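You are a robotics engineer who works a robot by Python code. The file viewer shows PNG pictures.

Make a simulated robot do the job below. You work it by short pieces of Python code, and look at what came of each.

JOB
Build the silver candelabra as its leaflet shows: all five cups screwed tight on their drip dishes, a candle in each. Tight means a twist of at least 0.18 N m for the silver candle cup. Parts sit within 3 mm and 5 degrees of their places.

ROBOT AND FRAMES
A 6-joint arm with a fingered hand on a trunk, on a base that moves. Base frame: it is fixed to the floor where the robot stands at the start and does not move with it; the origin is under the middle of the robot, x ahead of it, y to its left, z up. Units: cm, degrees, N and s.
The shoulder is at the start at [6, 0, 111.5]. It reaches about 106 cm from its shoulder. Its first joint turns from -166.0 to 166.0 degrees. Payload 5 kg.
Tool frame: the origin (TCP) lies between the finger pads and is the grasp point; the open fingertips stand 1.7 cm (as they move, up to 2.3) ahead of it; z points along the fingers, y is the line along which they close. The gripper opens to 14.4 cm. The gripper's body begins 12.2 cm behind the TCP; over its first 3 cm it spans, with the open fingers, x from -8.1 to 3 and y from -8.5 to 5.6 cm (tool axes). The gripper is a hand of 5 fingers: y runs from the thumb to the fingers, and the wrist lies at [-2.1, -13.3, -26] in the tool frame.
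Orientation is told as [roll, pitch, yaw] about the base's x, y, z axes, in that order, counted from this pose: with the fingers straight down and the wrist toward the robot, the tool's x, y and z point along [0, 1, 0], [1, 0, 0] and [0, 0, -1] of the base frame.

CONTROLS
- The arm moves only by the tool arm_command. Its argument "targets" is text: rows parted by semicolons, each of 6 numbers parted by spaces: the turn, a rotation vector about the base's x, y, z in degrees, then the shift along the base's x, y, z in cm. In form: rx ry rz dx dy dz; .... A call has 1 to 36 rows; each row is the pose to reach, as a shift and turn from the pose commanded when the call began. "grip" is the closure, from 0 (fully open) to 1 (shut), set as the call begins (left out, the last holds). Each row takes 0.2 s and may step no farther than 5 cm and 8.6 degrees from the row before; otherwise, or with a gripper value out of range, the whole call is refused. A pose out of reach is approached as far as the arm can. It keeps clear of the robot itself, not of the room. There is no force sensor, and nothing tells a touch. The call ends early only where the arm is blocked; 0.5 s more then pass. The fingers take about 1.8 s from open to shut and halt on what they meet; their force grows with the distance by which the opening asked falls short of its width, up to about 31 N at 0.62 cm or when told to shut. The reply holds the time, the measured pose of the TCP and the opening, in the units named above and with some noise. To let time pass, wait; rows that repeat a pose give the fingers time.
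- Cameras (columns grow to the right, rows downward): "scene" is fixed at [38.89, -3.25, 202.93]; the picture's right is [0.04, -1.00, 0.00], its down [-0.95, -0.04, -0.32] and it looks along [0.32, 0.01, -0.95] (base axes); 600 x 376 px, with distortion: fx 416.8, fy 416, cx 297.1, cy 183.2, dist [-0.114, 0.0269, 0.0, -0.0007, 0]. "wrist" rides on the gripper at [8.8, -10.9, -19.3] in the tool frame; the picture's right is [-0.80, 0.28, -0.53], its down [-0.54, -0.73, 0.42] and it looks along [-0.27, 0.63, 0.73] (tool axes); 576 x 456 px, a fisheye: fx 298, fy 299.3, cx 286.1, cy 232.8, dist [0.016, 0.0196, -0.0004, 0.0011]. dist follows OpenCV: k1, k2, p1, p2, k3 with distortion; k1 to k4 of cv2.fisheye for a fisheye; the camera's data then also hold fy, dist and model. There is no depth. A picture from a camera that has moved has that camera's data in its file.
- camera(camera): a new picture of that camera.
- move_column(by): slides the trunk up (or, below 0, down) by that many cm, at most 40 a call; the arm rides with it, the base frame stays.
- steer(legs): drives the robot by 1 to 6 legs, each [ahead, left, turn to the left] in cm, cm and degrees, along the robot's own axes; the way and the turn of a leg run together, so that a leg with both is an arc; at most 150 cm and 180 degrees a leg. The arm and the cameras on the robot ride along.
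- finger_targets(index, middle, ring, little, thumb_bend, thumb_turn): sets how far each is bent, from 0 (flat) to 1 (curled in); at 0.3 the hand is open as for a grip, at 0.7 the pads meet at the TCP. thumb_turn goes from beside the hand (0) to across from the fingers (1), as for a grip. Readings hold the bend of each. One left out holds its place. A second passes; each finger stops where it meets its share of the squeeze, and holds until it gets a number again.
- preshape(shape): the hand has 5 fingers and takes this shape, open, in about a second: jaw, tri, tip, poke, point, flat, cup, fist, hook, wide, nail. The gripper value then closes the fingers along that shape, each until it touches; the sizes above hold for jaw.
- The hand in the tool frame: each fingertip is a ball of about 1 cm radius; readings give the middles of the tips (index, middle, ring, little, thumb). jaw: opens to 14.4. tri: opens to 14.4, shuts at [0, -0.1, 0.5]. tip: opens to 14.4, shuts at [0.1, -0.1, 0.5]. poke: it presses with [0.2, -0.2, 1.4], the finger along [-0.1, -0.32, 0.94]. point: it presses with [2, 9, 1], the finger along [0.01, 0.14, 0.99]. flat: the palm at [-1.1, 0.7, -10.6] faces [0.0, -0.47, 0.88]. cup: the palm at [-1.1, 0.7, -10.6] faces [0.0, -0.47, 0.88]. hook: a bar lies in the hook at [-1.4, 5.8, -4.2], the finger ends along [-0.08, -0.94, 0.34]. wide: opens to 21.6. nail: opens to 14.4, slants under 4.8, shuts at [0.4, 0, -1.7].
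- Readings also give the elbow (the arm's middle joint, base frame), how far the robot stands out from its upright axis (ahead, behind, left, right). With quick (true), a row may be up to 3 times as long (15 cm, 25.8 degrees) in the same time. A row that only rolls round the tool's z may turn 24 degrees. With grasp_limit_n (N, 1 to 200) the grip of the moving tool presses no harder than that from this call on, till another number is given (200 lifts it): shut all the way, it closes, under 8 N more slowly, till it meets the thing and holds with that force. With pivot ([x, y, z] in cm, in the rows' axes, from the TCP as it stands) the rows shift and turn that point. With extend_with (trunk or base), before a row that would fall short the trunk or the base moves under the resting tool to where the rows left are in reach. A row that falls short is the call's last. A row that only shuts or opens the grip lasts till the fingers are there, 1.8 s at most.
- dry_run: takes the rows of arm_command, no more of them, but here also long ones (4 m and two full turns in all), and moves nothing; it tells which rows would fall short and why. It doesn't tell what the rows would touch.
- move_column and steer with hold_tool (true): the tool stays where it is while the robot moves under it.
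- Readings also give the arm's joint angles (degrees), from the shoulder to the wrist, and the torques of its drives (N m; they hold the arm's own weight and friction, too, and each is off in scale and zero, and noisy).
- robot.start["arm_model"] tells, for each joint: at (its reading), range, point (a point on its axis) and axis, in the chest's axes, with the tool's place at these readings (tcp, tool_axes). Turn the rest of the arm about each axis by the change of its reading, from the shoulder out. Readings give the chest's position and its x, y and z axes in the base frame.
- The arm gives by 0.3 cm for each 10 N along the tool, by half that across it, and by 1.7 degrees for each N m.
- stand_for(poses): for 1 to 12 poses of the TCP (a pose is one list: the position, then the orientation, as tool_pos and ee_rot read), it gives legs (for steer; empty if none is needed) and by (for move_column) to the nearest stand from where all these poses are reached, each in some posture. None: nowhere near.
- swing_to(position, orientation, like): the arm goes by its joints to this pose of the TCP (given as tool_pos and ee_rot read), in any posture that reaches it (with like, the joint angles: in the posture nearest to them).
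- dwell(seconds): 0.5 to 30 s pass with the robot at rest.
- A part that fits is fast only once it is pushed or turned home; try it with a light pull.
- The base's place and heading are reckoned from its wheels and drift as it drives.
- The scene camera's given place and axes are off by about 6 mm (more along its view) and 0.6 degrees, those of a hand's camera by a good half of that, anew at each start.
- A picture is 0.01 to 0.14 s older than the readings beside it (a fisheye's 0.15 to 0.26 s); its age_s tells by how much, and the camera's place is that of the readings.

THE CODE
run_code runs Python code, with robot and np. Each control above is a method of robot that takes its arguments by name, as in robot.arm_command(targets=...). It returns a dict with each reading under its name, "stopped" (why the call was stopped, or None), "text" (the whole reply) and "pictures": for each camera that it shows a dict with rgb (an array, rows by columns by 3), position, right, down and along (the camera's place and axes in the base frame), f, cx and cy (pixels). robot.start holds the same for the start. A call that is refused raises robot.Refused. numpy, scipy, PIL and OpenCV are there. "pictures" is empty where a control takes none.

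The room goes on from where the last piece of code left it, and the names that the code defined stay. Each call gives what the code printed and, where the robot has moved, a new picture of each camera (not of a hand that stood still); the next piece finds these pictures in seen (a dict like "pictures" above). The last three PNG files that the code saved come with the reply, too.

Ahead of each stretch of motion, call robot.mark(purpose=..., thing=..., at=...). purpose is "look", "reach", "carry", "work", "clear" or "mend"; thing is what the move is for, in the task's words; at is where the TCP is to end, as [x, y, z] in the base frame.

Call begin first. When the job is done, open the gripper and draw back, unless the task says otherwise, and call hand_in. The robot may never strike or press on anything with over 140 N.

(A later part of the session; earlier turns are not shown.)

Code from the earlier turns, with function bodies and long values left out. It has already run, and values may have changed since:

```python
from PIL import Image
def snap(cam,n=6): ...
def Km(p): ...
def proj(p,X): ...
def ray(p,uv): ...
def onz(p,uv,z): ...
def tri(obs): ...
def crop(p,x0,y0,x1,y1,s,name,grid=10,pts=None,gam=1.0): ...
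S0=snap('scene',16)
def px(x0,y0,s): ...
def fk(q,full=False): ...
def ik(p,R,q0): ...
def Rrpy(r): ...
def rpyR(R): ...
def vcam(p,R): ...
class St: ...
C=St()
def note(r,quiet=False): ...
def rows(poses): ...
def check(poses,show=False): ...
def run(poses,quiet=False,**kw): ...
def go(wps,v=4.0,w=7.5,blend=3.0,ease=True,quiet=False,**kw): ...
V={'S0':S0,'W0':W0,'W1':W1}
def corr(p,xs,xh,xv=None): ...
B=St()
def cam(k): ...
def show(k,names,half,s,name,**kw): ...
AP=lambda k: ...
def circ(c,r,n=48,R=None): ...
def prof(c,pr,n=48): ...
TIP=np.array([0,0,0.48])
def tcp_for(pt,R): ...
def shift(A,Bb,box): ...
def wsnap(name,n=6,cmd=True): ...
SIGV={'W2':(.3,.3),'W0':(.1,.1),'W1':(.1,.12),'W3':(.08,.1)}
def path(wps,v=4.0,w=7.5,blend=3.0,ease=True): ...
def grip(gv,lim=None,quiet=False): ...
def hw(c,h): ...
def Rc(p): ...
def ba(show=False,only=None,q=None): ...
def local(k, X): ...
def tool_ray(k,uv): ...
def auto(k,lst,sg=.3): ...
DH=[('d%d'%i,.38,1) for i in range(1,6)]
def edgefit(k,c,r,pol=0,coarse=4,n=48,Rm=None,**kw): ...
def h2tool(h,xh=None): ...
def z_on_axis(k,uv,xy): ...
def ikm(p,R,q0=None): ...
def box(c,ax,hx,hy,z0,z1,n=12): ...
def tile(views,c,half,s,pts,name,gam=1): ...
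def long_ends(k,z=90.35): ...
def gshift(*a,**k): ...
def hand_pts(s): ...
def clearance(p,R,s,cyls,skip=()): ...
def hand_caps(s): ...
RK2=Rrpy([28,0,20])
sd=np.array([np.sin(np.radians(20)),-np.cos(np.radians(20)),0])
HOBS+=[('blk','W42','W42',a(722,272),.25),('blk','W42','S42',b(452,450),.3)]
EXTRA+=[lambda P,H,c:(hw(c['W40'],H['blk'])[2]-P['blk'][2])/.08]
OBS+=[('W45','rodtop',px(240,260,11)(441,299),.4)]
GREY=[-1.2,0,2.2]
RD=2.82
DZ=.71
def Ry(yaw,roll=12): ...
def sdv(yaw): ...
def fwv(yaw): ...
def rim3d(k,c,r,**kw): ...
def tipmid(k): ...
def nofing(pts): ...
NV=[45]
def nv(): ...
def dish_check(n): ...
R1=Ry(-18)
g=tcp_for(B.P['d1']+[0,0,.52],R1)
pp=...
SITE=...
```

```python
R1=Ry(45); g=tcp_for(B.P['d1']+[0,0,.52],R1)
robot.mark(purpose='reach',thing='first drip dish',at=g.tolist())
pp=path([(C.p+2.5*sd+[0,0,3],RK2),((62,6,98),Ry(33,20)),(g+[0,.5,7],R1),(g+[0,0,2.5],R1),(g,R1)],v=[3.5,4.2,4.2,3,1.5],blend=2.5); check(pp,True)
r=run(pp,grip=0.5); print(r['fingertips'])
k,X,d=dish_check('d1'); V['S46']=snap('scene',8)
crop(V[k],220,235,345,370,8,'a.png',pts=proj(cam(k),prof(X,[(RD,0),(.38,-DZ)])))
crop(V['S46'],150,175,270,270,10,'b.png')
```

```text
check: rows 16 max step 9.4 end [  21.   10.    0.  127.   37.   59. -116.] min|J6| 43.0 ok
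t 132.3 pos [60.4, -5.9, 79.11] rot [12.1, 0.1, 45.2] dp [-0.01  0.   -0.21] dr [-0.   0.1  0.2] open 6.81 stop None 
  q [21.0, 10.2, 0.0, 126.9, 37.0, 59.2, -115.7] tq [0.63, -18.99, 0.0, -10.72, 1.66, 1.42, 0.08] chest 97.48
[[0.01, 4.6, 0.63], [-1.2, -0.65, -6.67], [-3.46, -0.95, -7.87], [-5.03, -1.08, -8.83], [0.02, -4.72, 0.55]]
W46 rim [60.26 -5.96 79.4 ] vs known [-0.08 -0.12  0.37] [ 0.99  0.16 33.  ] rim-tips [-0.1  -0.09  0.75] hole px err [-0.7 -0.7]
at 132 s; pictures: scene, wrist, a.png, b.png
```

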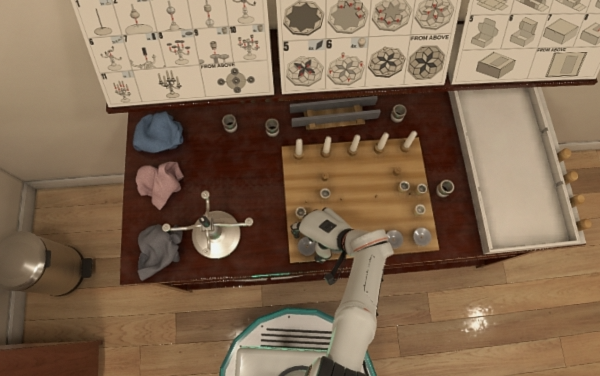

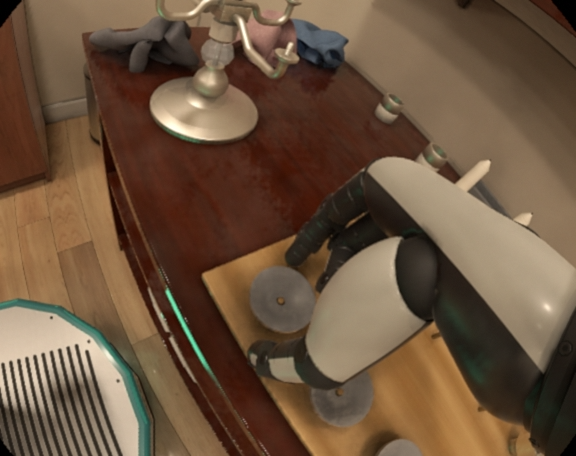

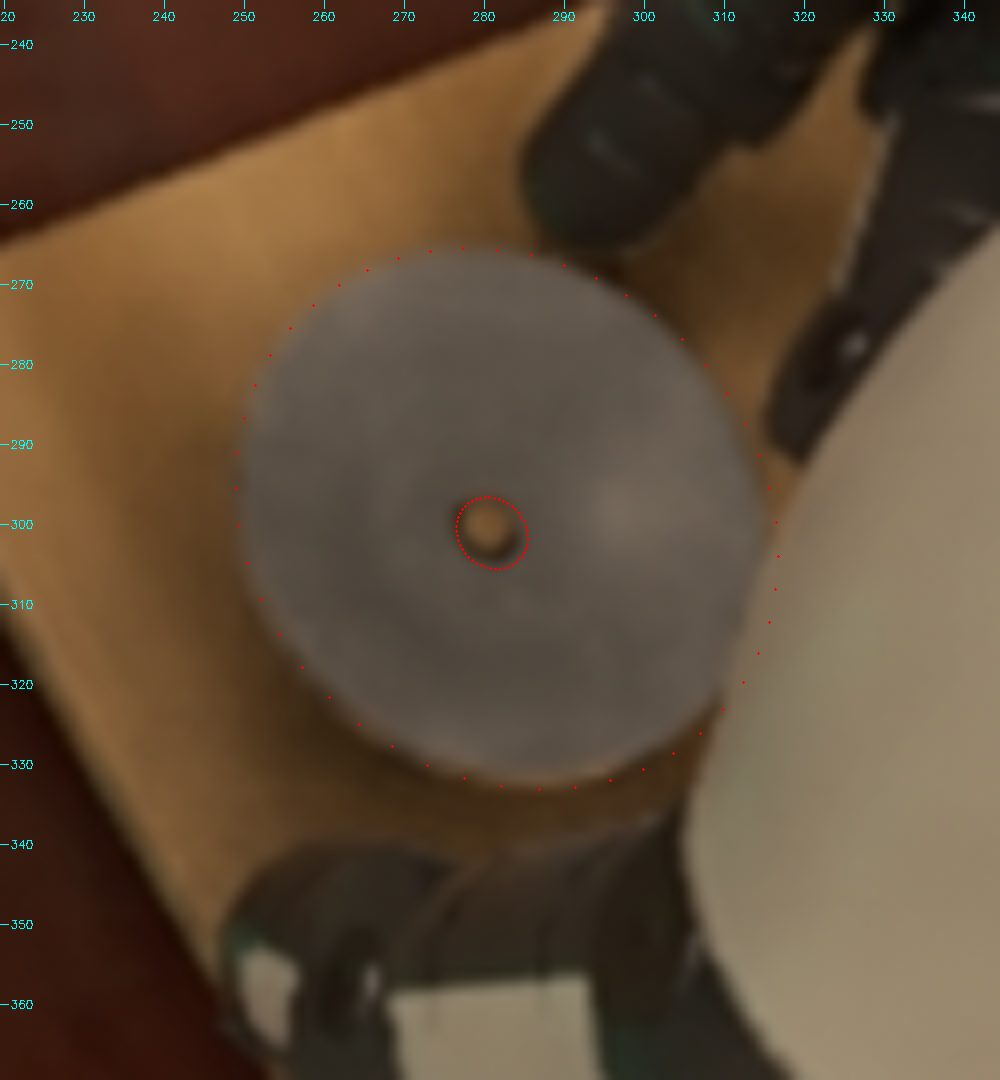

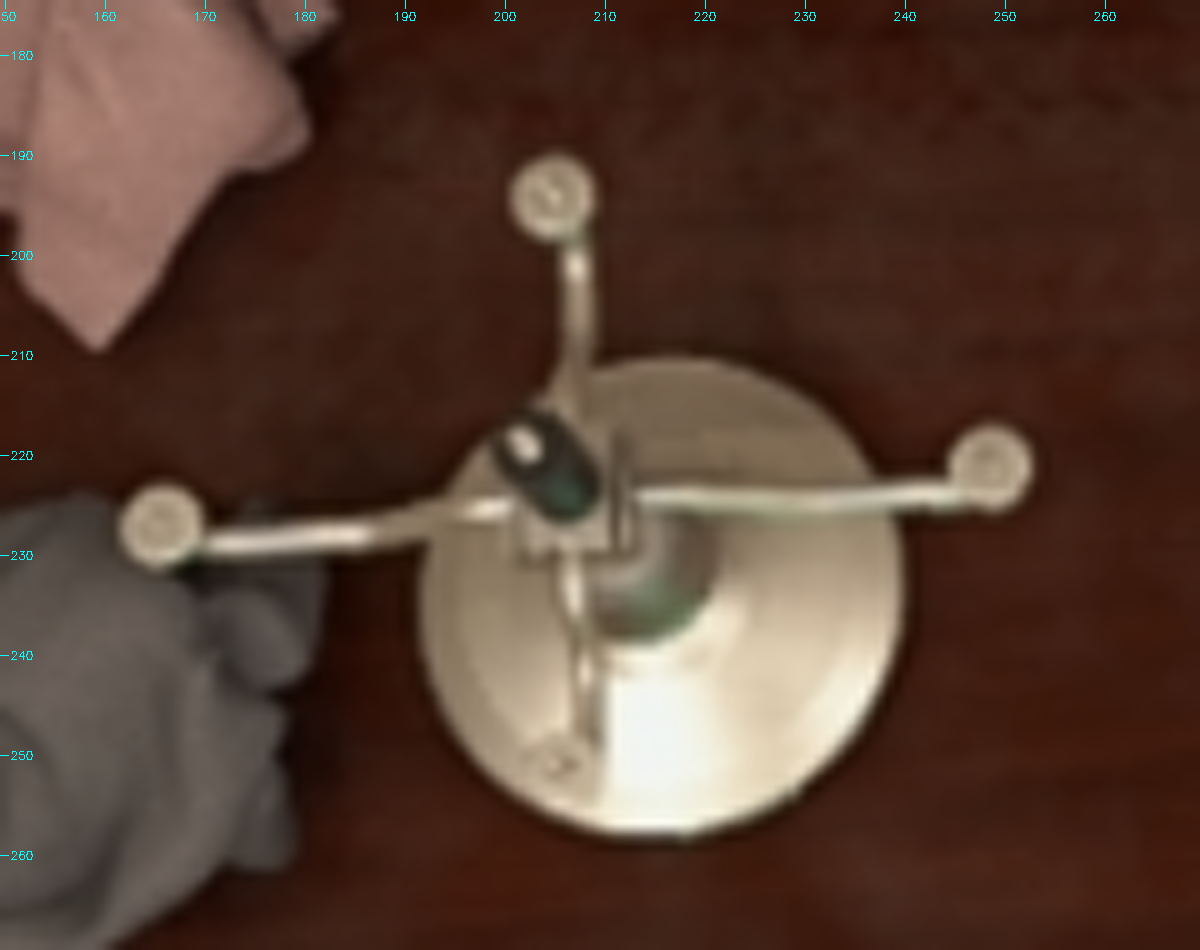

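```python
def dish_check(n,k=None):
    if k is None: k=nv(); wsnap(k)
    h=edgefit(k,B.P[n],.38,1,coarse=4); X=onz(cam(k),h[0],B.P[n][2])
    d=X-tipmid(k); print(k,'hole',X.round(2),'vs known',(X-B.P[n]).round(2),np.round(h[1:],2),'hole-tips',d.round(2))
    return k,X,d
k,X,d=dish_check('d1','W46')
crop(V[k],140,0,310,150,8,'c.png',pts=proj(cam(k),[np.r_[B.P['rodtop'][:2],z] for z in (78.5,82.7,86,89.2,90.45,91.65)]))
r=go([(C.p+[d[0],d[1],.22],R1)],v=.5,ease=False)
r=grip(1.0,8); print(r['fingertips'])
k=nv(); wsnap(k); print(edgefit(k,B.P['d1'],.38,1))
crop(V[k],220,235,345,370,8,'a.png',pts=proj(cam(k),prof(B.P['d1']+[0,0,DZ],[(RD,0),(.38,-DZ)])))
```

```text
W46 hole [60.42 -5.81 78.33] vs known [0.08 0.03 0.  ] [ 1.01  0.08 47.  ] hole-tips [ 0.06  0.06 -0.32]
t 132.7 pos [60.49, -5.88, 79.35] rot [12.1, 0.1, 45.2] dp [ 0.02 -0.04 -0.19] dr [-0.   0.1  0.2] open 6.81 stop None 
  q [21.0, 9.9, 0.0, 126.8, 36.8, 59.4, -115.4] tq [0.51, -19.11, 0.44, -11.0, 1.56, 1.48, 0.11] chest 97.48
t 134.2 pos [60.49, -5.89, 79.32] rot [12.1, 0.1, 45.2] dp [ 0.02 -0.05 -0.22] dr [-0.   0.1  0.2] open 5.2 stop None 
  q [21.0, 10.0, 0.0, 126.8, 36.8, 59.4, -115.4] tq [1.07, -18.99, 0.35, -11.42, 1.69, 1.45, 0.02] chest 97.48
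[[0.07, 3.46, 0.63], [-1.25, -0.64, -7.54], [-3.52, -1.07, -8.47], [-5.15, -1.03, -9.39], [0.02, -3.66, 0.45]]
(array([278.82429459, 302.01140119]), np.float64(1.0325873561228183), np.float64(0.1024910103970834), 45)
at 134 s; pictures: scene, wrist, c.png, a.png
```

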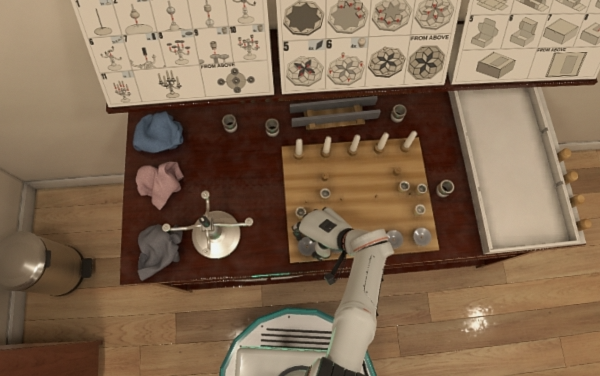

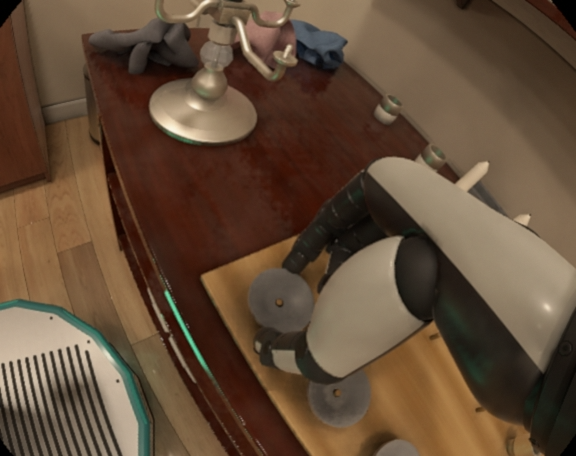

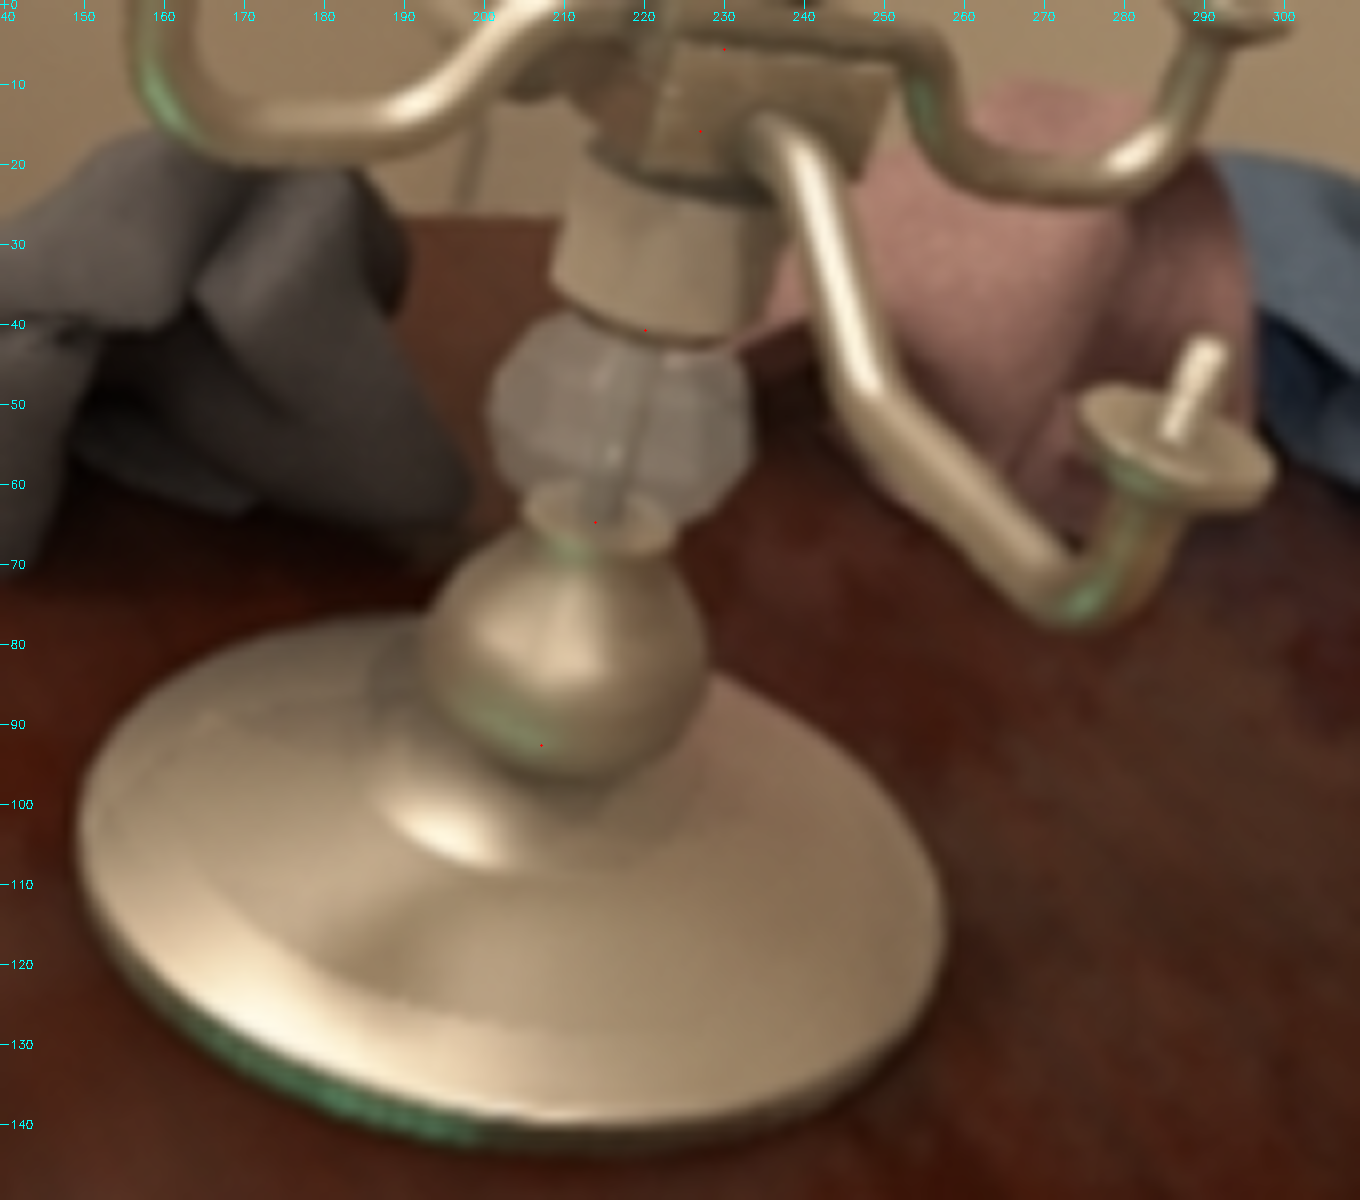

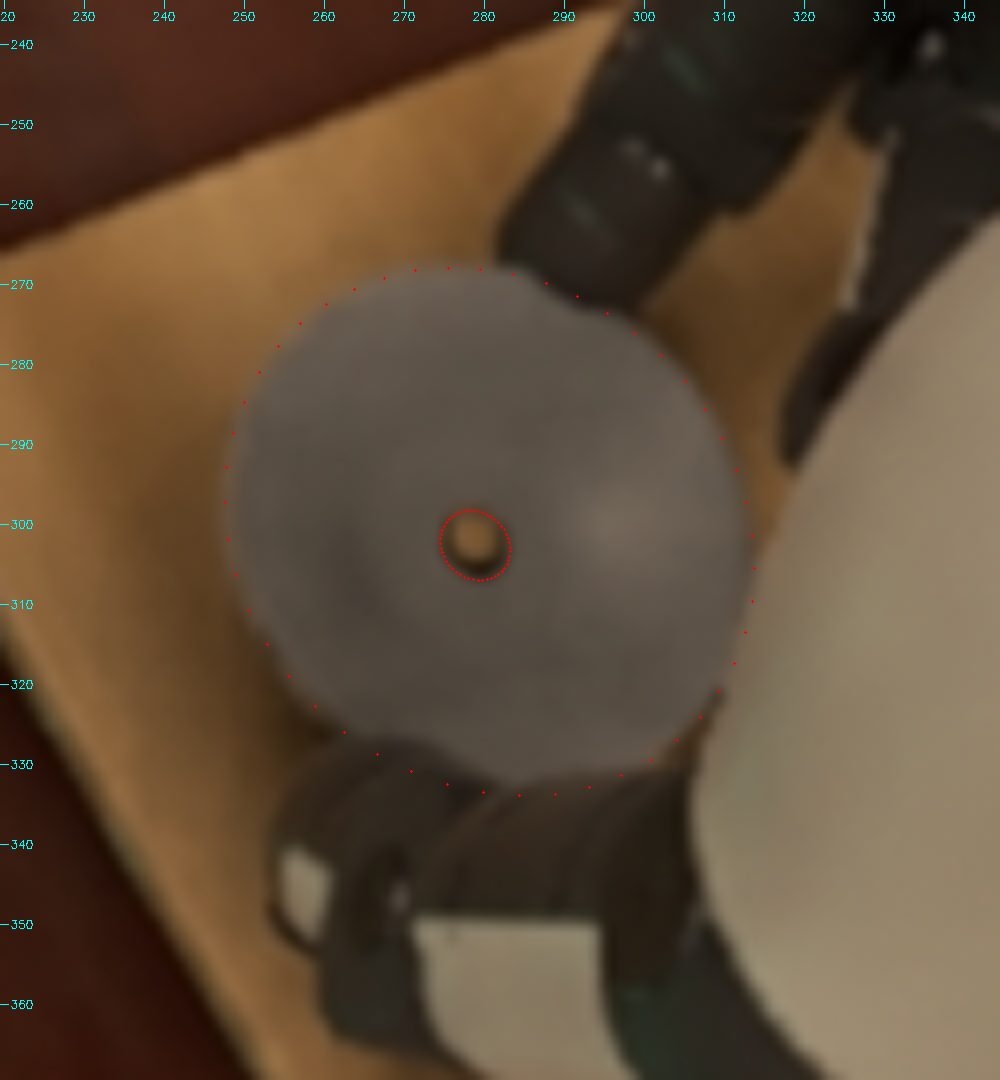

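```python
HELD=St()
def hold_from(k,X):
    c=cam(k); HELD.h=Rc(c).T@(np.array(X)-c['position']); HELD.t=V[k]['tR'].T@(np.array(X)-V[k]['tp']); HELD.k=k
def held_world(k): return hw(cam(k),HELD.h)
def tcp_held(X,R): return np.array(X)-R@HELD.t
hold_from(k,onz(cam(k),edgefit(k,B.P['d1'],.38,1)[0],78.33)); print(HELD.t)
STUD=1.15
def stud_measure(site,kname=None,rad=1.12):
    k=nv(); wsnap(k); cm=cam(k)
    H0=held_world(k); h=edgefit(k,H0,.38,0,coarse=3); H=onz(cm,h[0],H0[2])
    rim=edgefit(k,H+[0,0,DZ],RD,0,coarse=2,n=72,mask=nofing)
    u=edgefit(k,SITE[site],rad,-1 if rad>1.11 else 0,coarse=5); D=onz(cm,u[0],SITE[site][2])
    print(k,'hole shift px',(h[0]-proj(cm,H0)[0]).round(1),np.round(h[1:],2),'rim vs hole px',(rim[0]-proj(cm,H+[0,0,DZ])[0]).round(1),np.round(rim[1:],2))
    print('  disc',D.round(2),'vs site',(D-SITE[site]).round(2),np.round(u[1:],2),'disc-hole',(D-H).round(2))
    pts=np.vstack([prof(H,[(.38,0),(RD,DZ)]),prof(D,[(rad,0),(.3,STUD)],24)])
    crop(V[k],195,245,335,365,9,'a.png',pts=proj(cm,pts))
    return k,H,D
yaw=50; R2=Ry(yaw)
tgt=tcp_held(SITE['far']+4.3*sdv(yaw)+[0,0,STUD+.8],R2)
robot.mark(purpose='carry',thing='first drip dish',at=tcp_held(SITE['far']+[0,0,.2],R2).tolist())
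pp=path([(C.p+[0,0,1.5],R1),(C.p+[1.5,1.5,8],R1),((69,4,96.5),Ry(47)),(tgt+2.5*sdv(yaw)+[0,-1,.7],R2),(tgt,R2)],v=[1,3,4,4,3],blend=2); check(pp,True)
r=run(pp); print(r['fingertips'])
k,H,D=stud_measure('far')
```

```text
[-0.11600204  0.04483908  1.085283  ]
check: rows 17 max step 5.0 end [-12.  18.   0.  91.  22.  62. -70.] min|J6| 60.0 ok
t 138.1 pos [73.99, 20.39, 95.53] rot [12.1, 0.2, 50.0] dp [-0.18 -0.14 -0.17] dr [-0.1  0.2 -0. ] open 5.2 stop None 
  q [-12.1, 17.2, 0.0, 91.7, 22.2, 61.9, -69.5] tq [1.1, -26.46, 0.15, -15.13, 1.95, -0.1, 0.0] chest 97.49
[[0.07, 3.46, 0.63], [-1.15, -0.2, -8.43], [-3.44, -0.67, -9.29], [-5.28, -0.66, -9.95], [0.02, -3.66, 0.45]]
W48 hole shift px [0.1 0.4] [ 0.87  0.2  48.  ] rim vs hole px [0.6 0.8] [ 1.03  0.21 33.  ]
  disc [70.79 23.17 92.66] vs site [-0.03 -0.24  0.  ] [ 1.    0.15 48.  ] disc-hole [-3.21  2.63 -1.8 ]
at 138 s; pictures: scene, wrist, a.png
```

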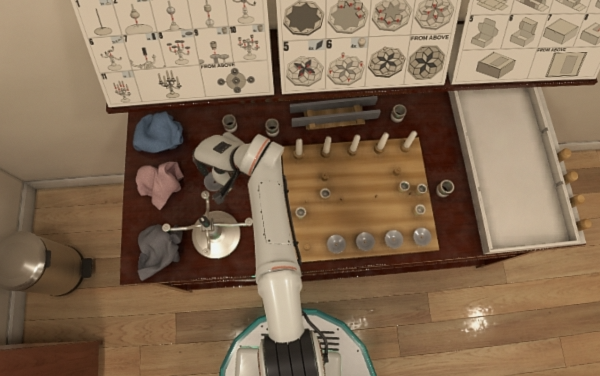

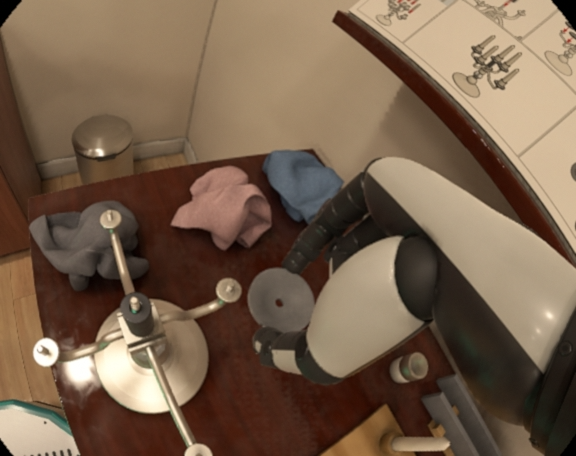

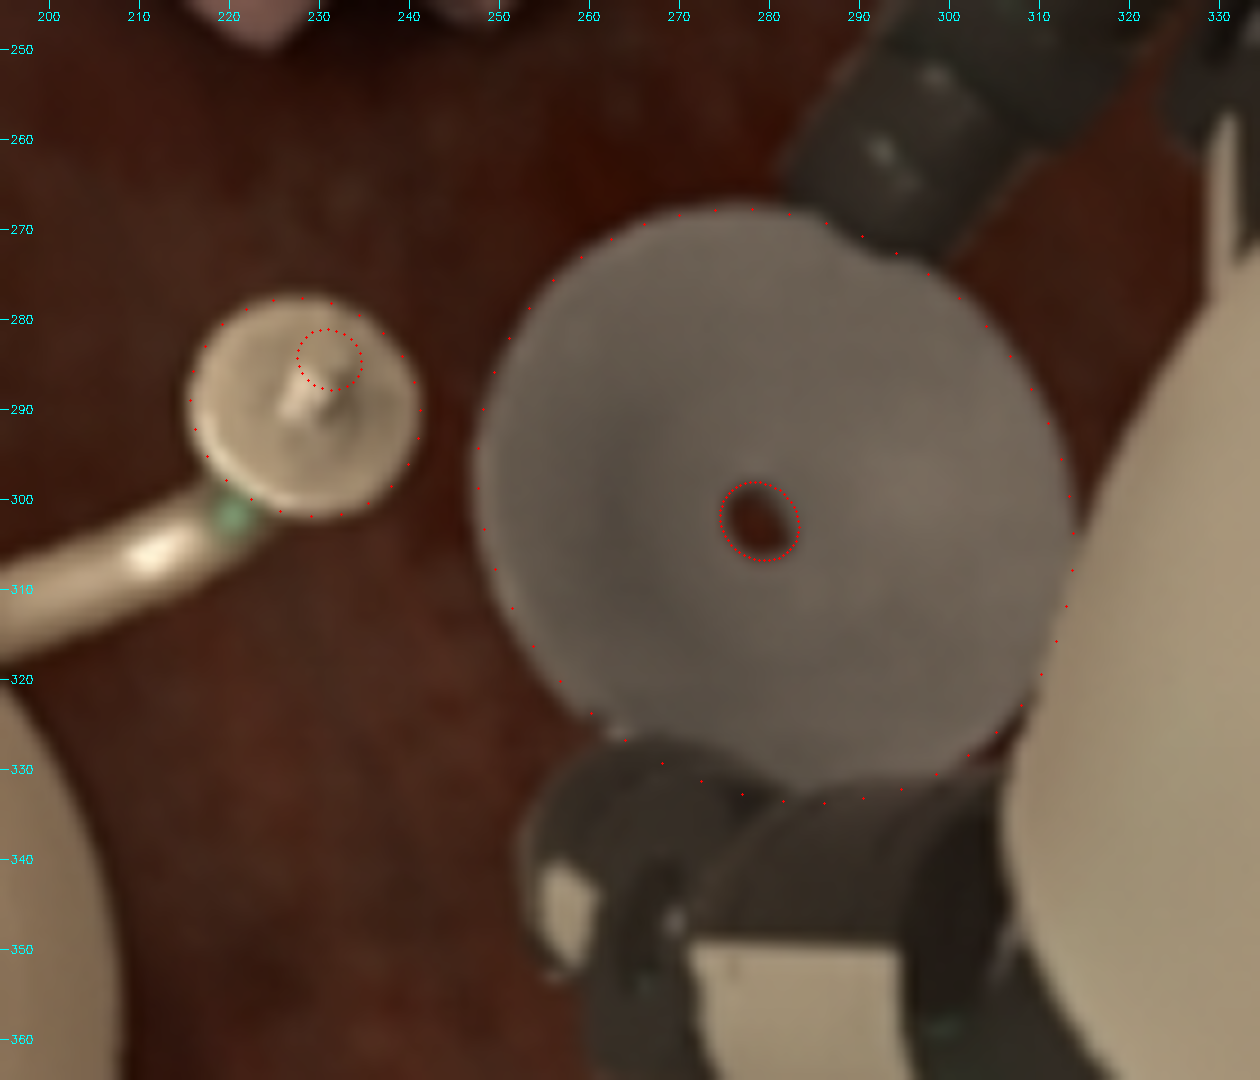

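```python
print(onz(cam('S46'),edgefit('S46',SITE['far'],1.12,-1)[0],92.66))
def over_stud(H,D,R,dz_above):
    d=D-H; p1=C.p+[d[0],d[1],0]; p2=p1+[0,0,d[2]+STUD+dz_above]
    return go([(p1,R),(p2,R)],v=[1.8,.5],blend=0)
def hole_view(s=16):
    k=nv(); wsnap(k); H=held_world(k); cm=cam(k); h=edgefit(k,H,.38,0,coarse=2); u=proj(cm,H)[0].astype(int)
    print(k,'hole shift',(h[0]-proj(cm,H)[0]).round(1),np.round(h[1:],2),C.last['fingertips'][0],C.last['fingertips'][4])
    im1=crop(V[k],u[0]-15,u[1]-15,u[0]+15,u[1]+15,24,None,pts=proj(cm,np.vstack([circ(H,.38,24),circ(H-[0,0,.35],.3,24)])),grid=5,gam=.8)
    im2=crop(V[k],u[0]-60,u[1]-60,u[0]+60,u[1]+60,6,None,pts=proj(cm,circ(H+[0,0,DZ],RD)),grid=10,gam=.8)
    Image.fromarray(np.hstack([im1,im2])).save('a.png'); return k
r=over_stud(H,D,R2,.33); k=hole_view()
```

```text
[70.74270116 23.15898209 92.66      ]
t 139.6 pos [70.83, 23.32, 95.16] rot [12.1, 0.2, 50.0] dp [-0.13  0.16 -0.21] dr [-0.1  0.2 -0. ] open 5.2 stop None 
  q [-15.7, 13.6, 0.0, 96.9, 23.4, 57.7, -66.2] tq [0.93, -24.32, 0.3, -15.22, 1.9, -0.16, -0.02] chest 97.49
W49 hole shift [-0.   0.6] [ 0.89  0.13 47.  ] [0.07, 3.46, 0.63] [0.02, -3.66, 0.45]
at 140 s; pictures: scene, wrist, a.png
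```

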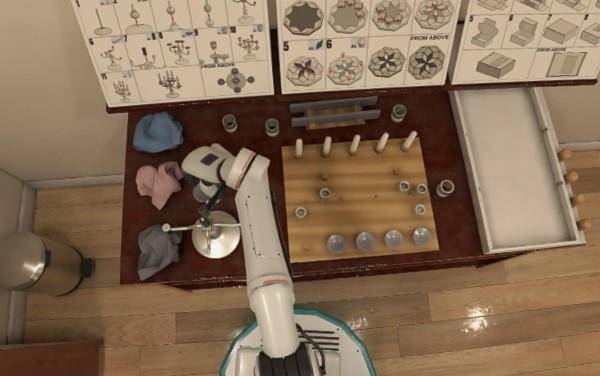

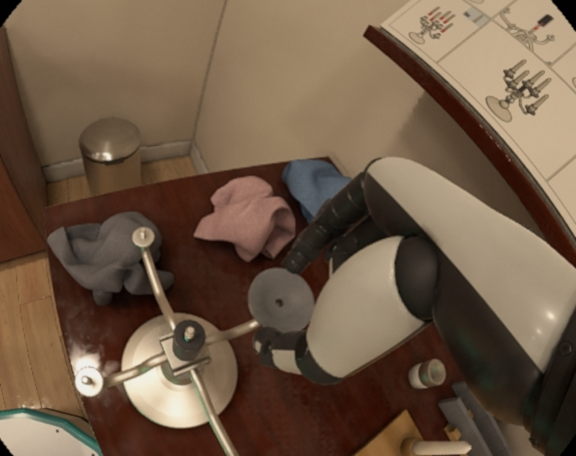

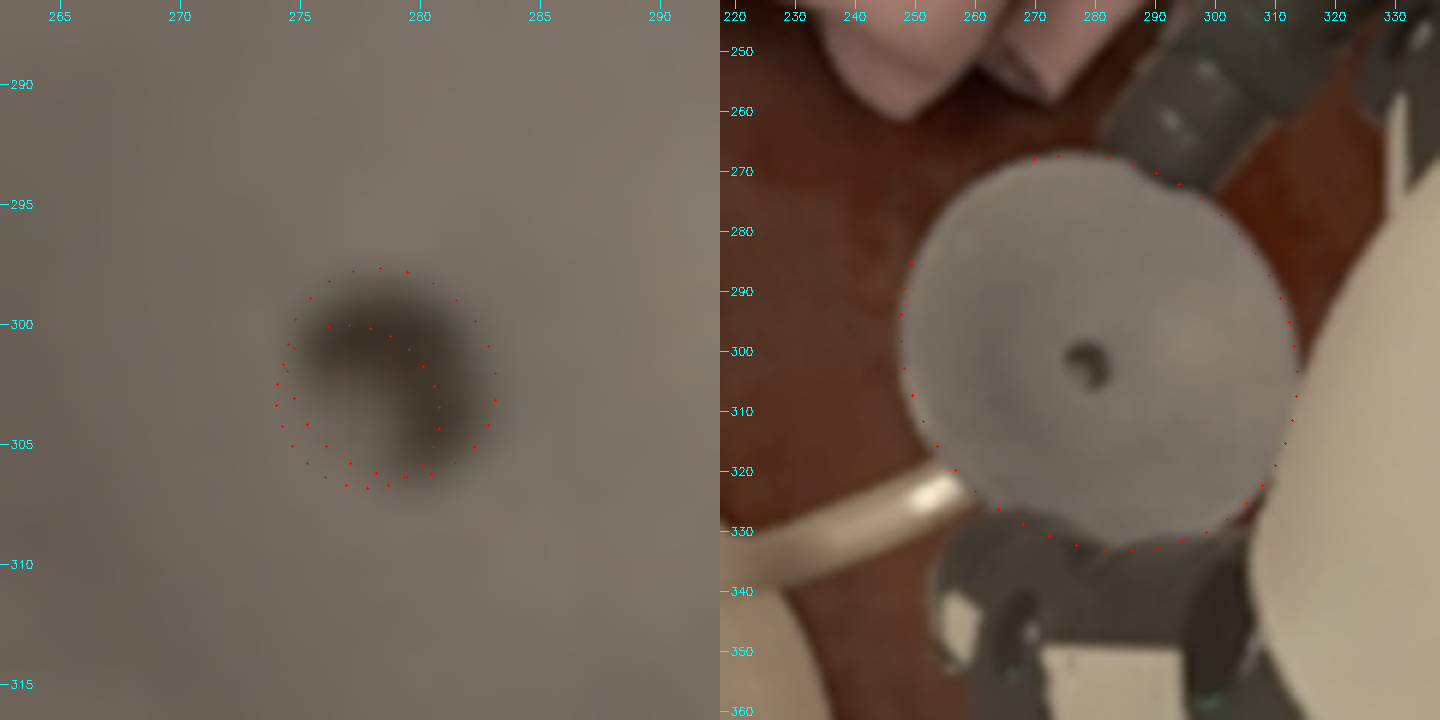

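```python
def add_disc(k,n,X=None,rad=1.12,sg=.3,coarse=5):
    X=B.P[n] if X is None else X; c0=proj(cam(k),X)[0]
    if not(12<c0[0]<564 and 12<c0[1]<444): return
    u=edgefit(k,X,rad,-1,coarse=coarse); ok=abs(u[1]-1)<.05 and u[3]>33 and u[2]<.25
    print('  ',k,n,(u[0]-c0).round(1),np.round(u[1:],2),ok)
    if ok: OBS.append((k,n,tuple(u[0]),sg))
for k in ['W46','W47','W48','W49']: SIGV[k]=(.13,.13)
auto('W46',DH[:3]); auto('W47',DH[1:3])
for k in ['W48','W49','W45']:
    for n in ['B_l','B_n','B_r']: add_disc(k,n)
add_disc('W48','B_f',SITE['far'])
EXTRA+=[lambda P,H,c:np.r_[(P['B_l']+P['B_r'])[:2]/2-P['rodtop'][:2],(P['B_n']+P['B_f'])[:2]/2-P['rodtop'][:2]]/.12, lambda P,H,c:np.array([P['B_l'][2]-P['B_r'][2],P['B_n'][2]-P['B_f'][2],P['B_n'][2]-P['B_l'][2]-2.25])/.15]
B.H['dish']=HELD.h; nH=len(HOBS); nE=len(EXTRA)
HOBS+=[('dish','W47','W47',(278.82,302.01),.2)]; EXTRA+=[lambda P,H,c:(hw(c['W47'],H['dish'])[2]-P['d1'][2])/.04]
dv=ba(only=['B_l','B_r','B_n','B_f','rodtop'],q=lambda P,H,c:P['B_f']+[0,0,STUD]-hw(c['W49'],H['dish']))
print({k:B.xv[k].round(2) for k in ['W47','W48','W49']}, proj(cam('W49'),B.P['B_f']+[0,0,STUD]))
```

```text
d1 [ 0.7 -0.6] [ 1.01  0.08 47.  ] True
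   d2 [ 0.6 -0.6] [ 0.96  0.12 26.  ] False
   d2 [-0.4 -0.3] [ 0.93  0.12 32.  ] False
   W48 B_l [-0.3 -1.3] [ 0.99  0.12 48.  ] True
   W48 B_n [ 1.5 -0.3] [ 0.95  0.13 48.  ] True
   W49 B_l [ 0.  -0.8] [ 0.99  0.09 48.  ] True
   W49 B_n [ 1.8 -0.1] [ 0.93  0.16 47.  ] False
   W45 B_l [-0.2 -0.4] [ 1.02  0.14 48.  ] True
   W45 B_n [0.1 0.6] [ 0.95  0.22 40.  ] False
   W45 B_r [0.9 0.2] [ 1.02  0.12 48.  ] True
   W48 B_f [0.5 2.6] [ 1.    0.15 48.  ] True
xs [ 0.2  -0.13  0.46 -0.26  0.1  -0.59] xh [-0.09 -0.02  0.22  0.09  0.03  0.1 ] sd [0.06 0.09 0.13 0.07 0.07 0.06] rms 0.42
B_l [61.39 33.68 89.92] [0.07 0.11 0.22]
B_r [64.41 10.69 89.93] [0.08 0.07 0.24]
B_n [54.88 21.07 92.09] [0.07 0.07 0.21]
B_f [71.05 23.44 91.56] [0.13 0.13 0.38]
rodtop [62.91 22.23 96.98] [0.06 0.06 0.16]
query [ 0.183  0.122 -1.326] sd [0.141 0.145 0.396]
{'W47': array([ 0., -0., -0., -0.,  0.,  0.]), 'W48': array([-0.02,  0.01, -0.05, -0.05,  0.03, -0.12]), 'W49': array([-0.01,  0.01,  0.  ,  0.  ,  0.01,  0.  ])} [[275.05904847 305.37122043]]
at 140 s; pictures: none, as the robot has not moved
```

```python
HELD.h=B.H['dish']; H=held_world('W49')
for z in (93.0,93.25,93.5,93.8): print(z,(onz(cam('W49'),(275.9,305.3),z)-H).round(2))
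r=go([(C.p+[0,-0.03,-.45],R2)],v=.4); k=hole_view()
```

```text
93.0 [ 0.13  0.04 -1.04]
93.25 [ 0.01 -0.02 -0.79]
93.5 [-0.1  -0.08 -0.54]
93.8 [-0.24 -0.15 -0.24]
t 141.0 pos [70.89, 23.2, 94.76] rot [12.1, 0.2, 50.0] dp [-0.07  0.07 -0.16] dr [-0.1  0.2 -0. ] open 5.2 stop None 
  q [-15.7, 13.8, 0.0, 97.2, 23.9, 57.3, -66.5] tq [0.73, -25.05, -0.16, -15.19, 1.93, -0.25, 0.02] chest 97.49
W50 hole shift [0.  0.5] [ 0.96  0.1  44.  ] [0.07, 3.46, 0.63] [0.02, -3.66, 0.45]
at 141 s; pictures: scene, wrist, a.png
```

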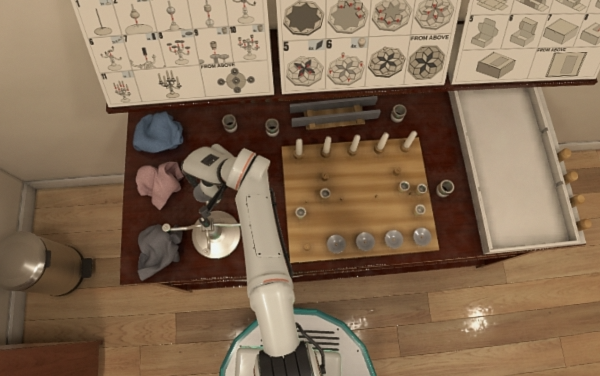

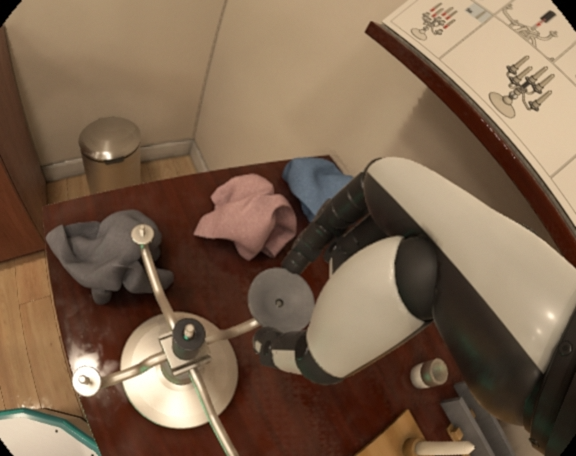

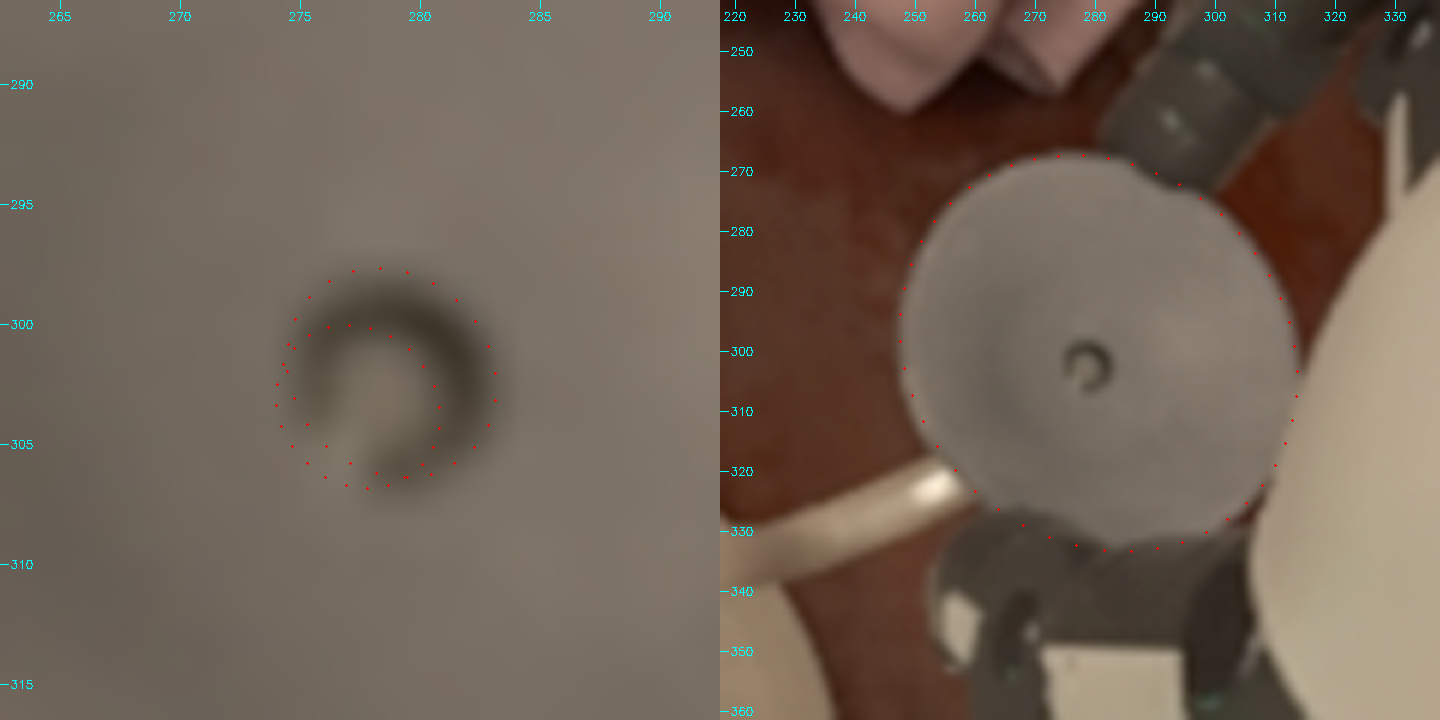

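```python
r=go([(C.p+[0,0,-1.0],R2)],v=.5)
k=hole_view(); import shutil; shutil.copy('a.png','b.png')
robot.mark(purpose='clear',thing='first drip dish',at=(C.p+[1,-3,6]).tolist())
r=grip(0.5)
k=hole_view()
```

```text
t 142.3 pos [70.93, 23.18, 93.85] rot [12.1, 0.2, 50.0] dp [-0.03  0.05 -0.07] dr [-0.1  0.2 -0. ] open 5.2 stop None 
  q [-15.7, 14.2, 0.0, 98.0, 24.9, 56.2, -67.3] tq [1.35, -24.92, 0.0, -15.32, 1.66, -0.37, 0.01] chest 97.49
W51 hole shift [-0.3  0.8] [ 0.68  0.2  48.  ] [0.07, 3.46, 0.63] [0.02, -3.66, 0.45]
t 144.0 pos [70.93, 23.19, 93.84] rot [12.1, 0.2, 50.0] dp [-0.03  0.06 -0.08] dr [-0.1  0.2 -0. ] open 7.18 stop None 
  q [-15.7, 14.2, 0.0, 98.0, 24.9, 56.1, -67.3] tq [1.37, -24.9, 0.01, -15.1, 1.77, -0.14, -0.01] chest 97.49
W52 hole shift [-0.5  0.8] [ 0.67  0.22 48.  ] [-0.06, 4.69, 0.57] [0.03, -4.82, 0.37]
at 144 s; pictures: scene, wrist, b.png, a.png
```

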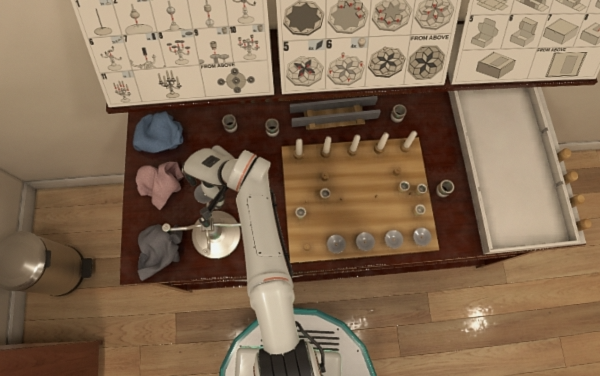

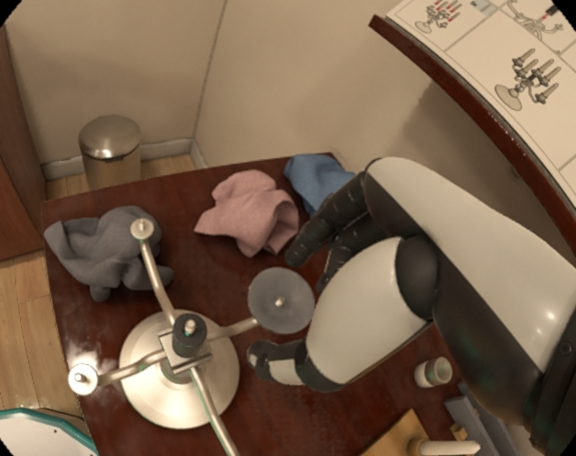

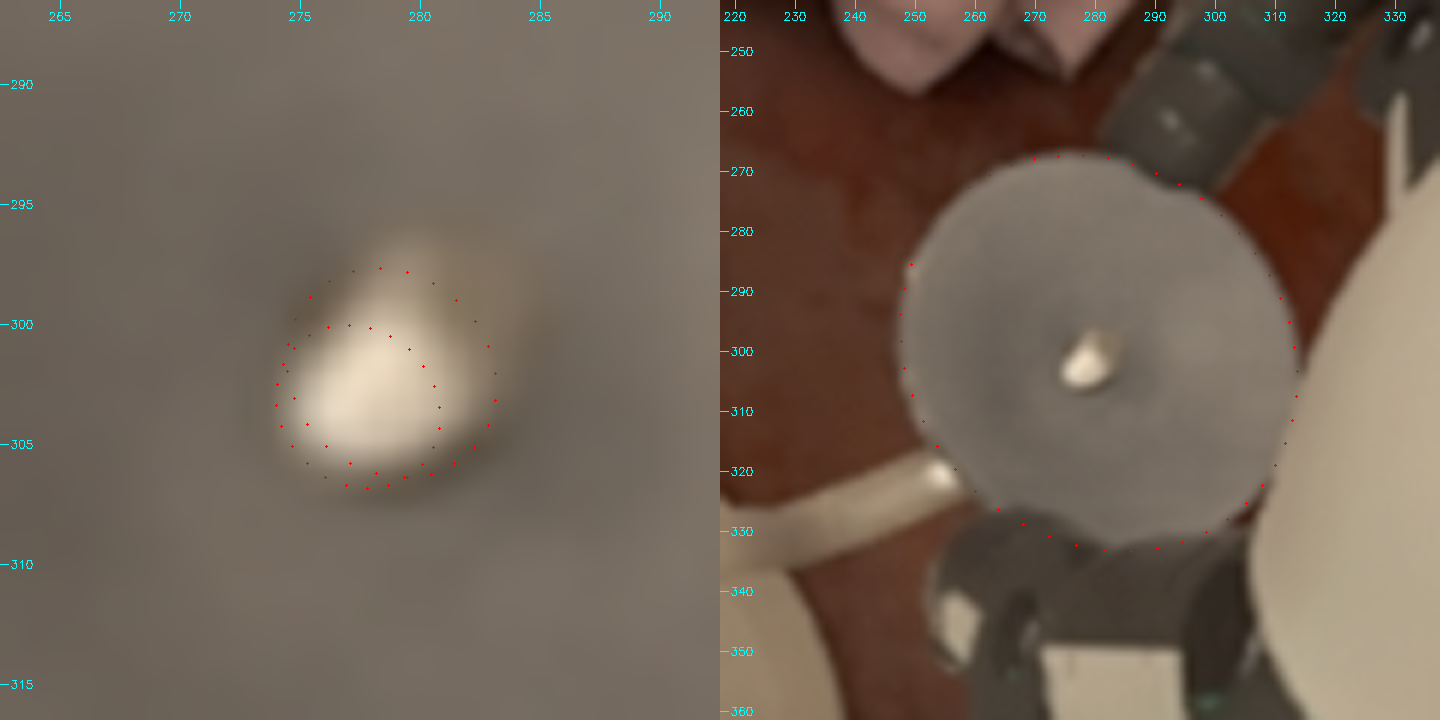

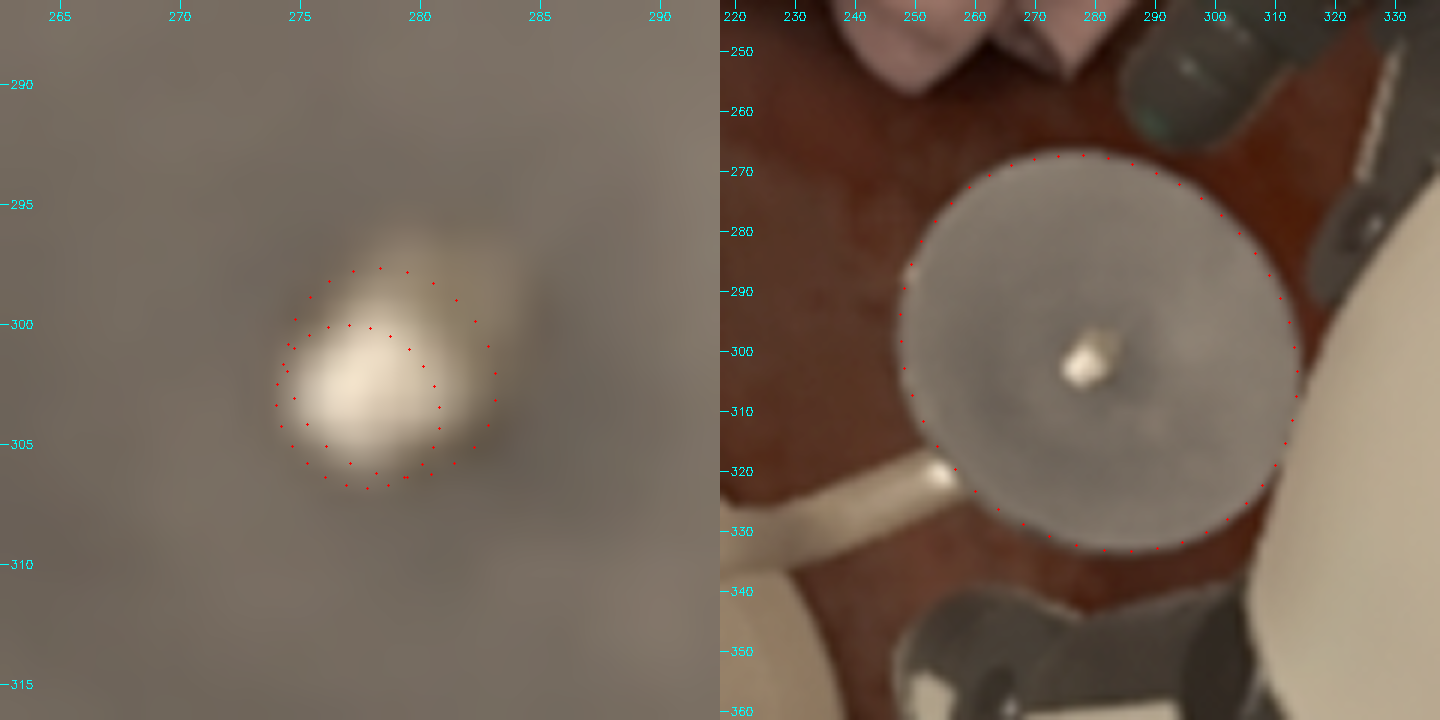

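```python
print('seat',held_world(k).round(2))
del HOBS[nH:]; del EXTRA[nE:]
SITE['near']=np.r_[B.P['B_n'][:2],92.25]; SITE['far']=np.r_[held_world(k)[:2],92.25]; SITE['left']=np.r_[B.P['B_l'][:2],90.0]; SITE['right']=np.r_[B.P['B_r'][:2],90.0]
def board_ok(names):
    p=snap('scene',4); out={}
    for n in names:
        u=proj(cam('S0'),B.P[n])[0].astype(int); out[n]=gshift(S0,p,(u[0]-12,u[1]-12,u[0]+12,u[1]+12))
    print(out); return p
board_ok(['d2','d3'])
def reach_dish(n,yaw,via,label):
    R1=Ry(yaw); g=tcp_for(B.P[n]+[0,0,.52+.17],R1)
    robot.mark(purpose='reach',thing=label,at=g.tolist())
    wps=via+[(g+[0,.5,7],R1),(g+[0,0,2.5],R1),(g,R1)]
    pp=path(wps,v=[3]+[4.2]*len(via)+[3,1.5],blend=2.5); check(pp,True)
    r=run(pp,grip=0.5); k,X,d=dish_check(n)
    crop(V[k],220,235,345,370,6,'a.png',pts=proj(cam(k),prof(X+[0,0,DZ],[(RD,0),(.38,-DZ)])))
    return R1,k,X,d
R1,k,X,d=reach_dish('d2',10,[(C.p+[0,0,3.5],R2),((68,3,97),Ry(32))],'second drip dish')
```

```text
seat [70.9  23.26 92.66]
{'d2': (array([ 0.05, -0.05], dtype=float32), 0.93), 'd3': (array([-0.06,  0.  ], dtype=float32), 0.97)}
check: rows 19 max step 5.0 end [ 30.   4.   0. 134.  53.  41. -99.] min|J6| 41.0 ok
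t 148.4 pos [61.25, -14.62, 79.24] rot [12.3, 0.2, 10.3] dp [-0.22  0.01 -0.09] dr [0.3 0.2 0.3] open 7.19 stop None 
  q [30.5, 4.2, 0.0, 134.6, 53.0, 41.2, -99.2] tq [0.99, -16.95, -0.19, -12.15, 1.27, 1.04, 0.06] chest 97.58
W53 hole [ 61.48 -14.59  78.17] vs known [ 0.04 -0.05  0.  ] [ 0.97  0.09 33.  ] hole-tips [ 0.18 -0.02 -0.59]
at 148 s; pictures: scene, wrist, a.png
```

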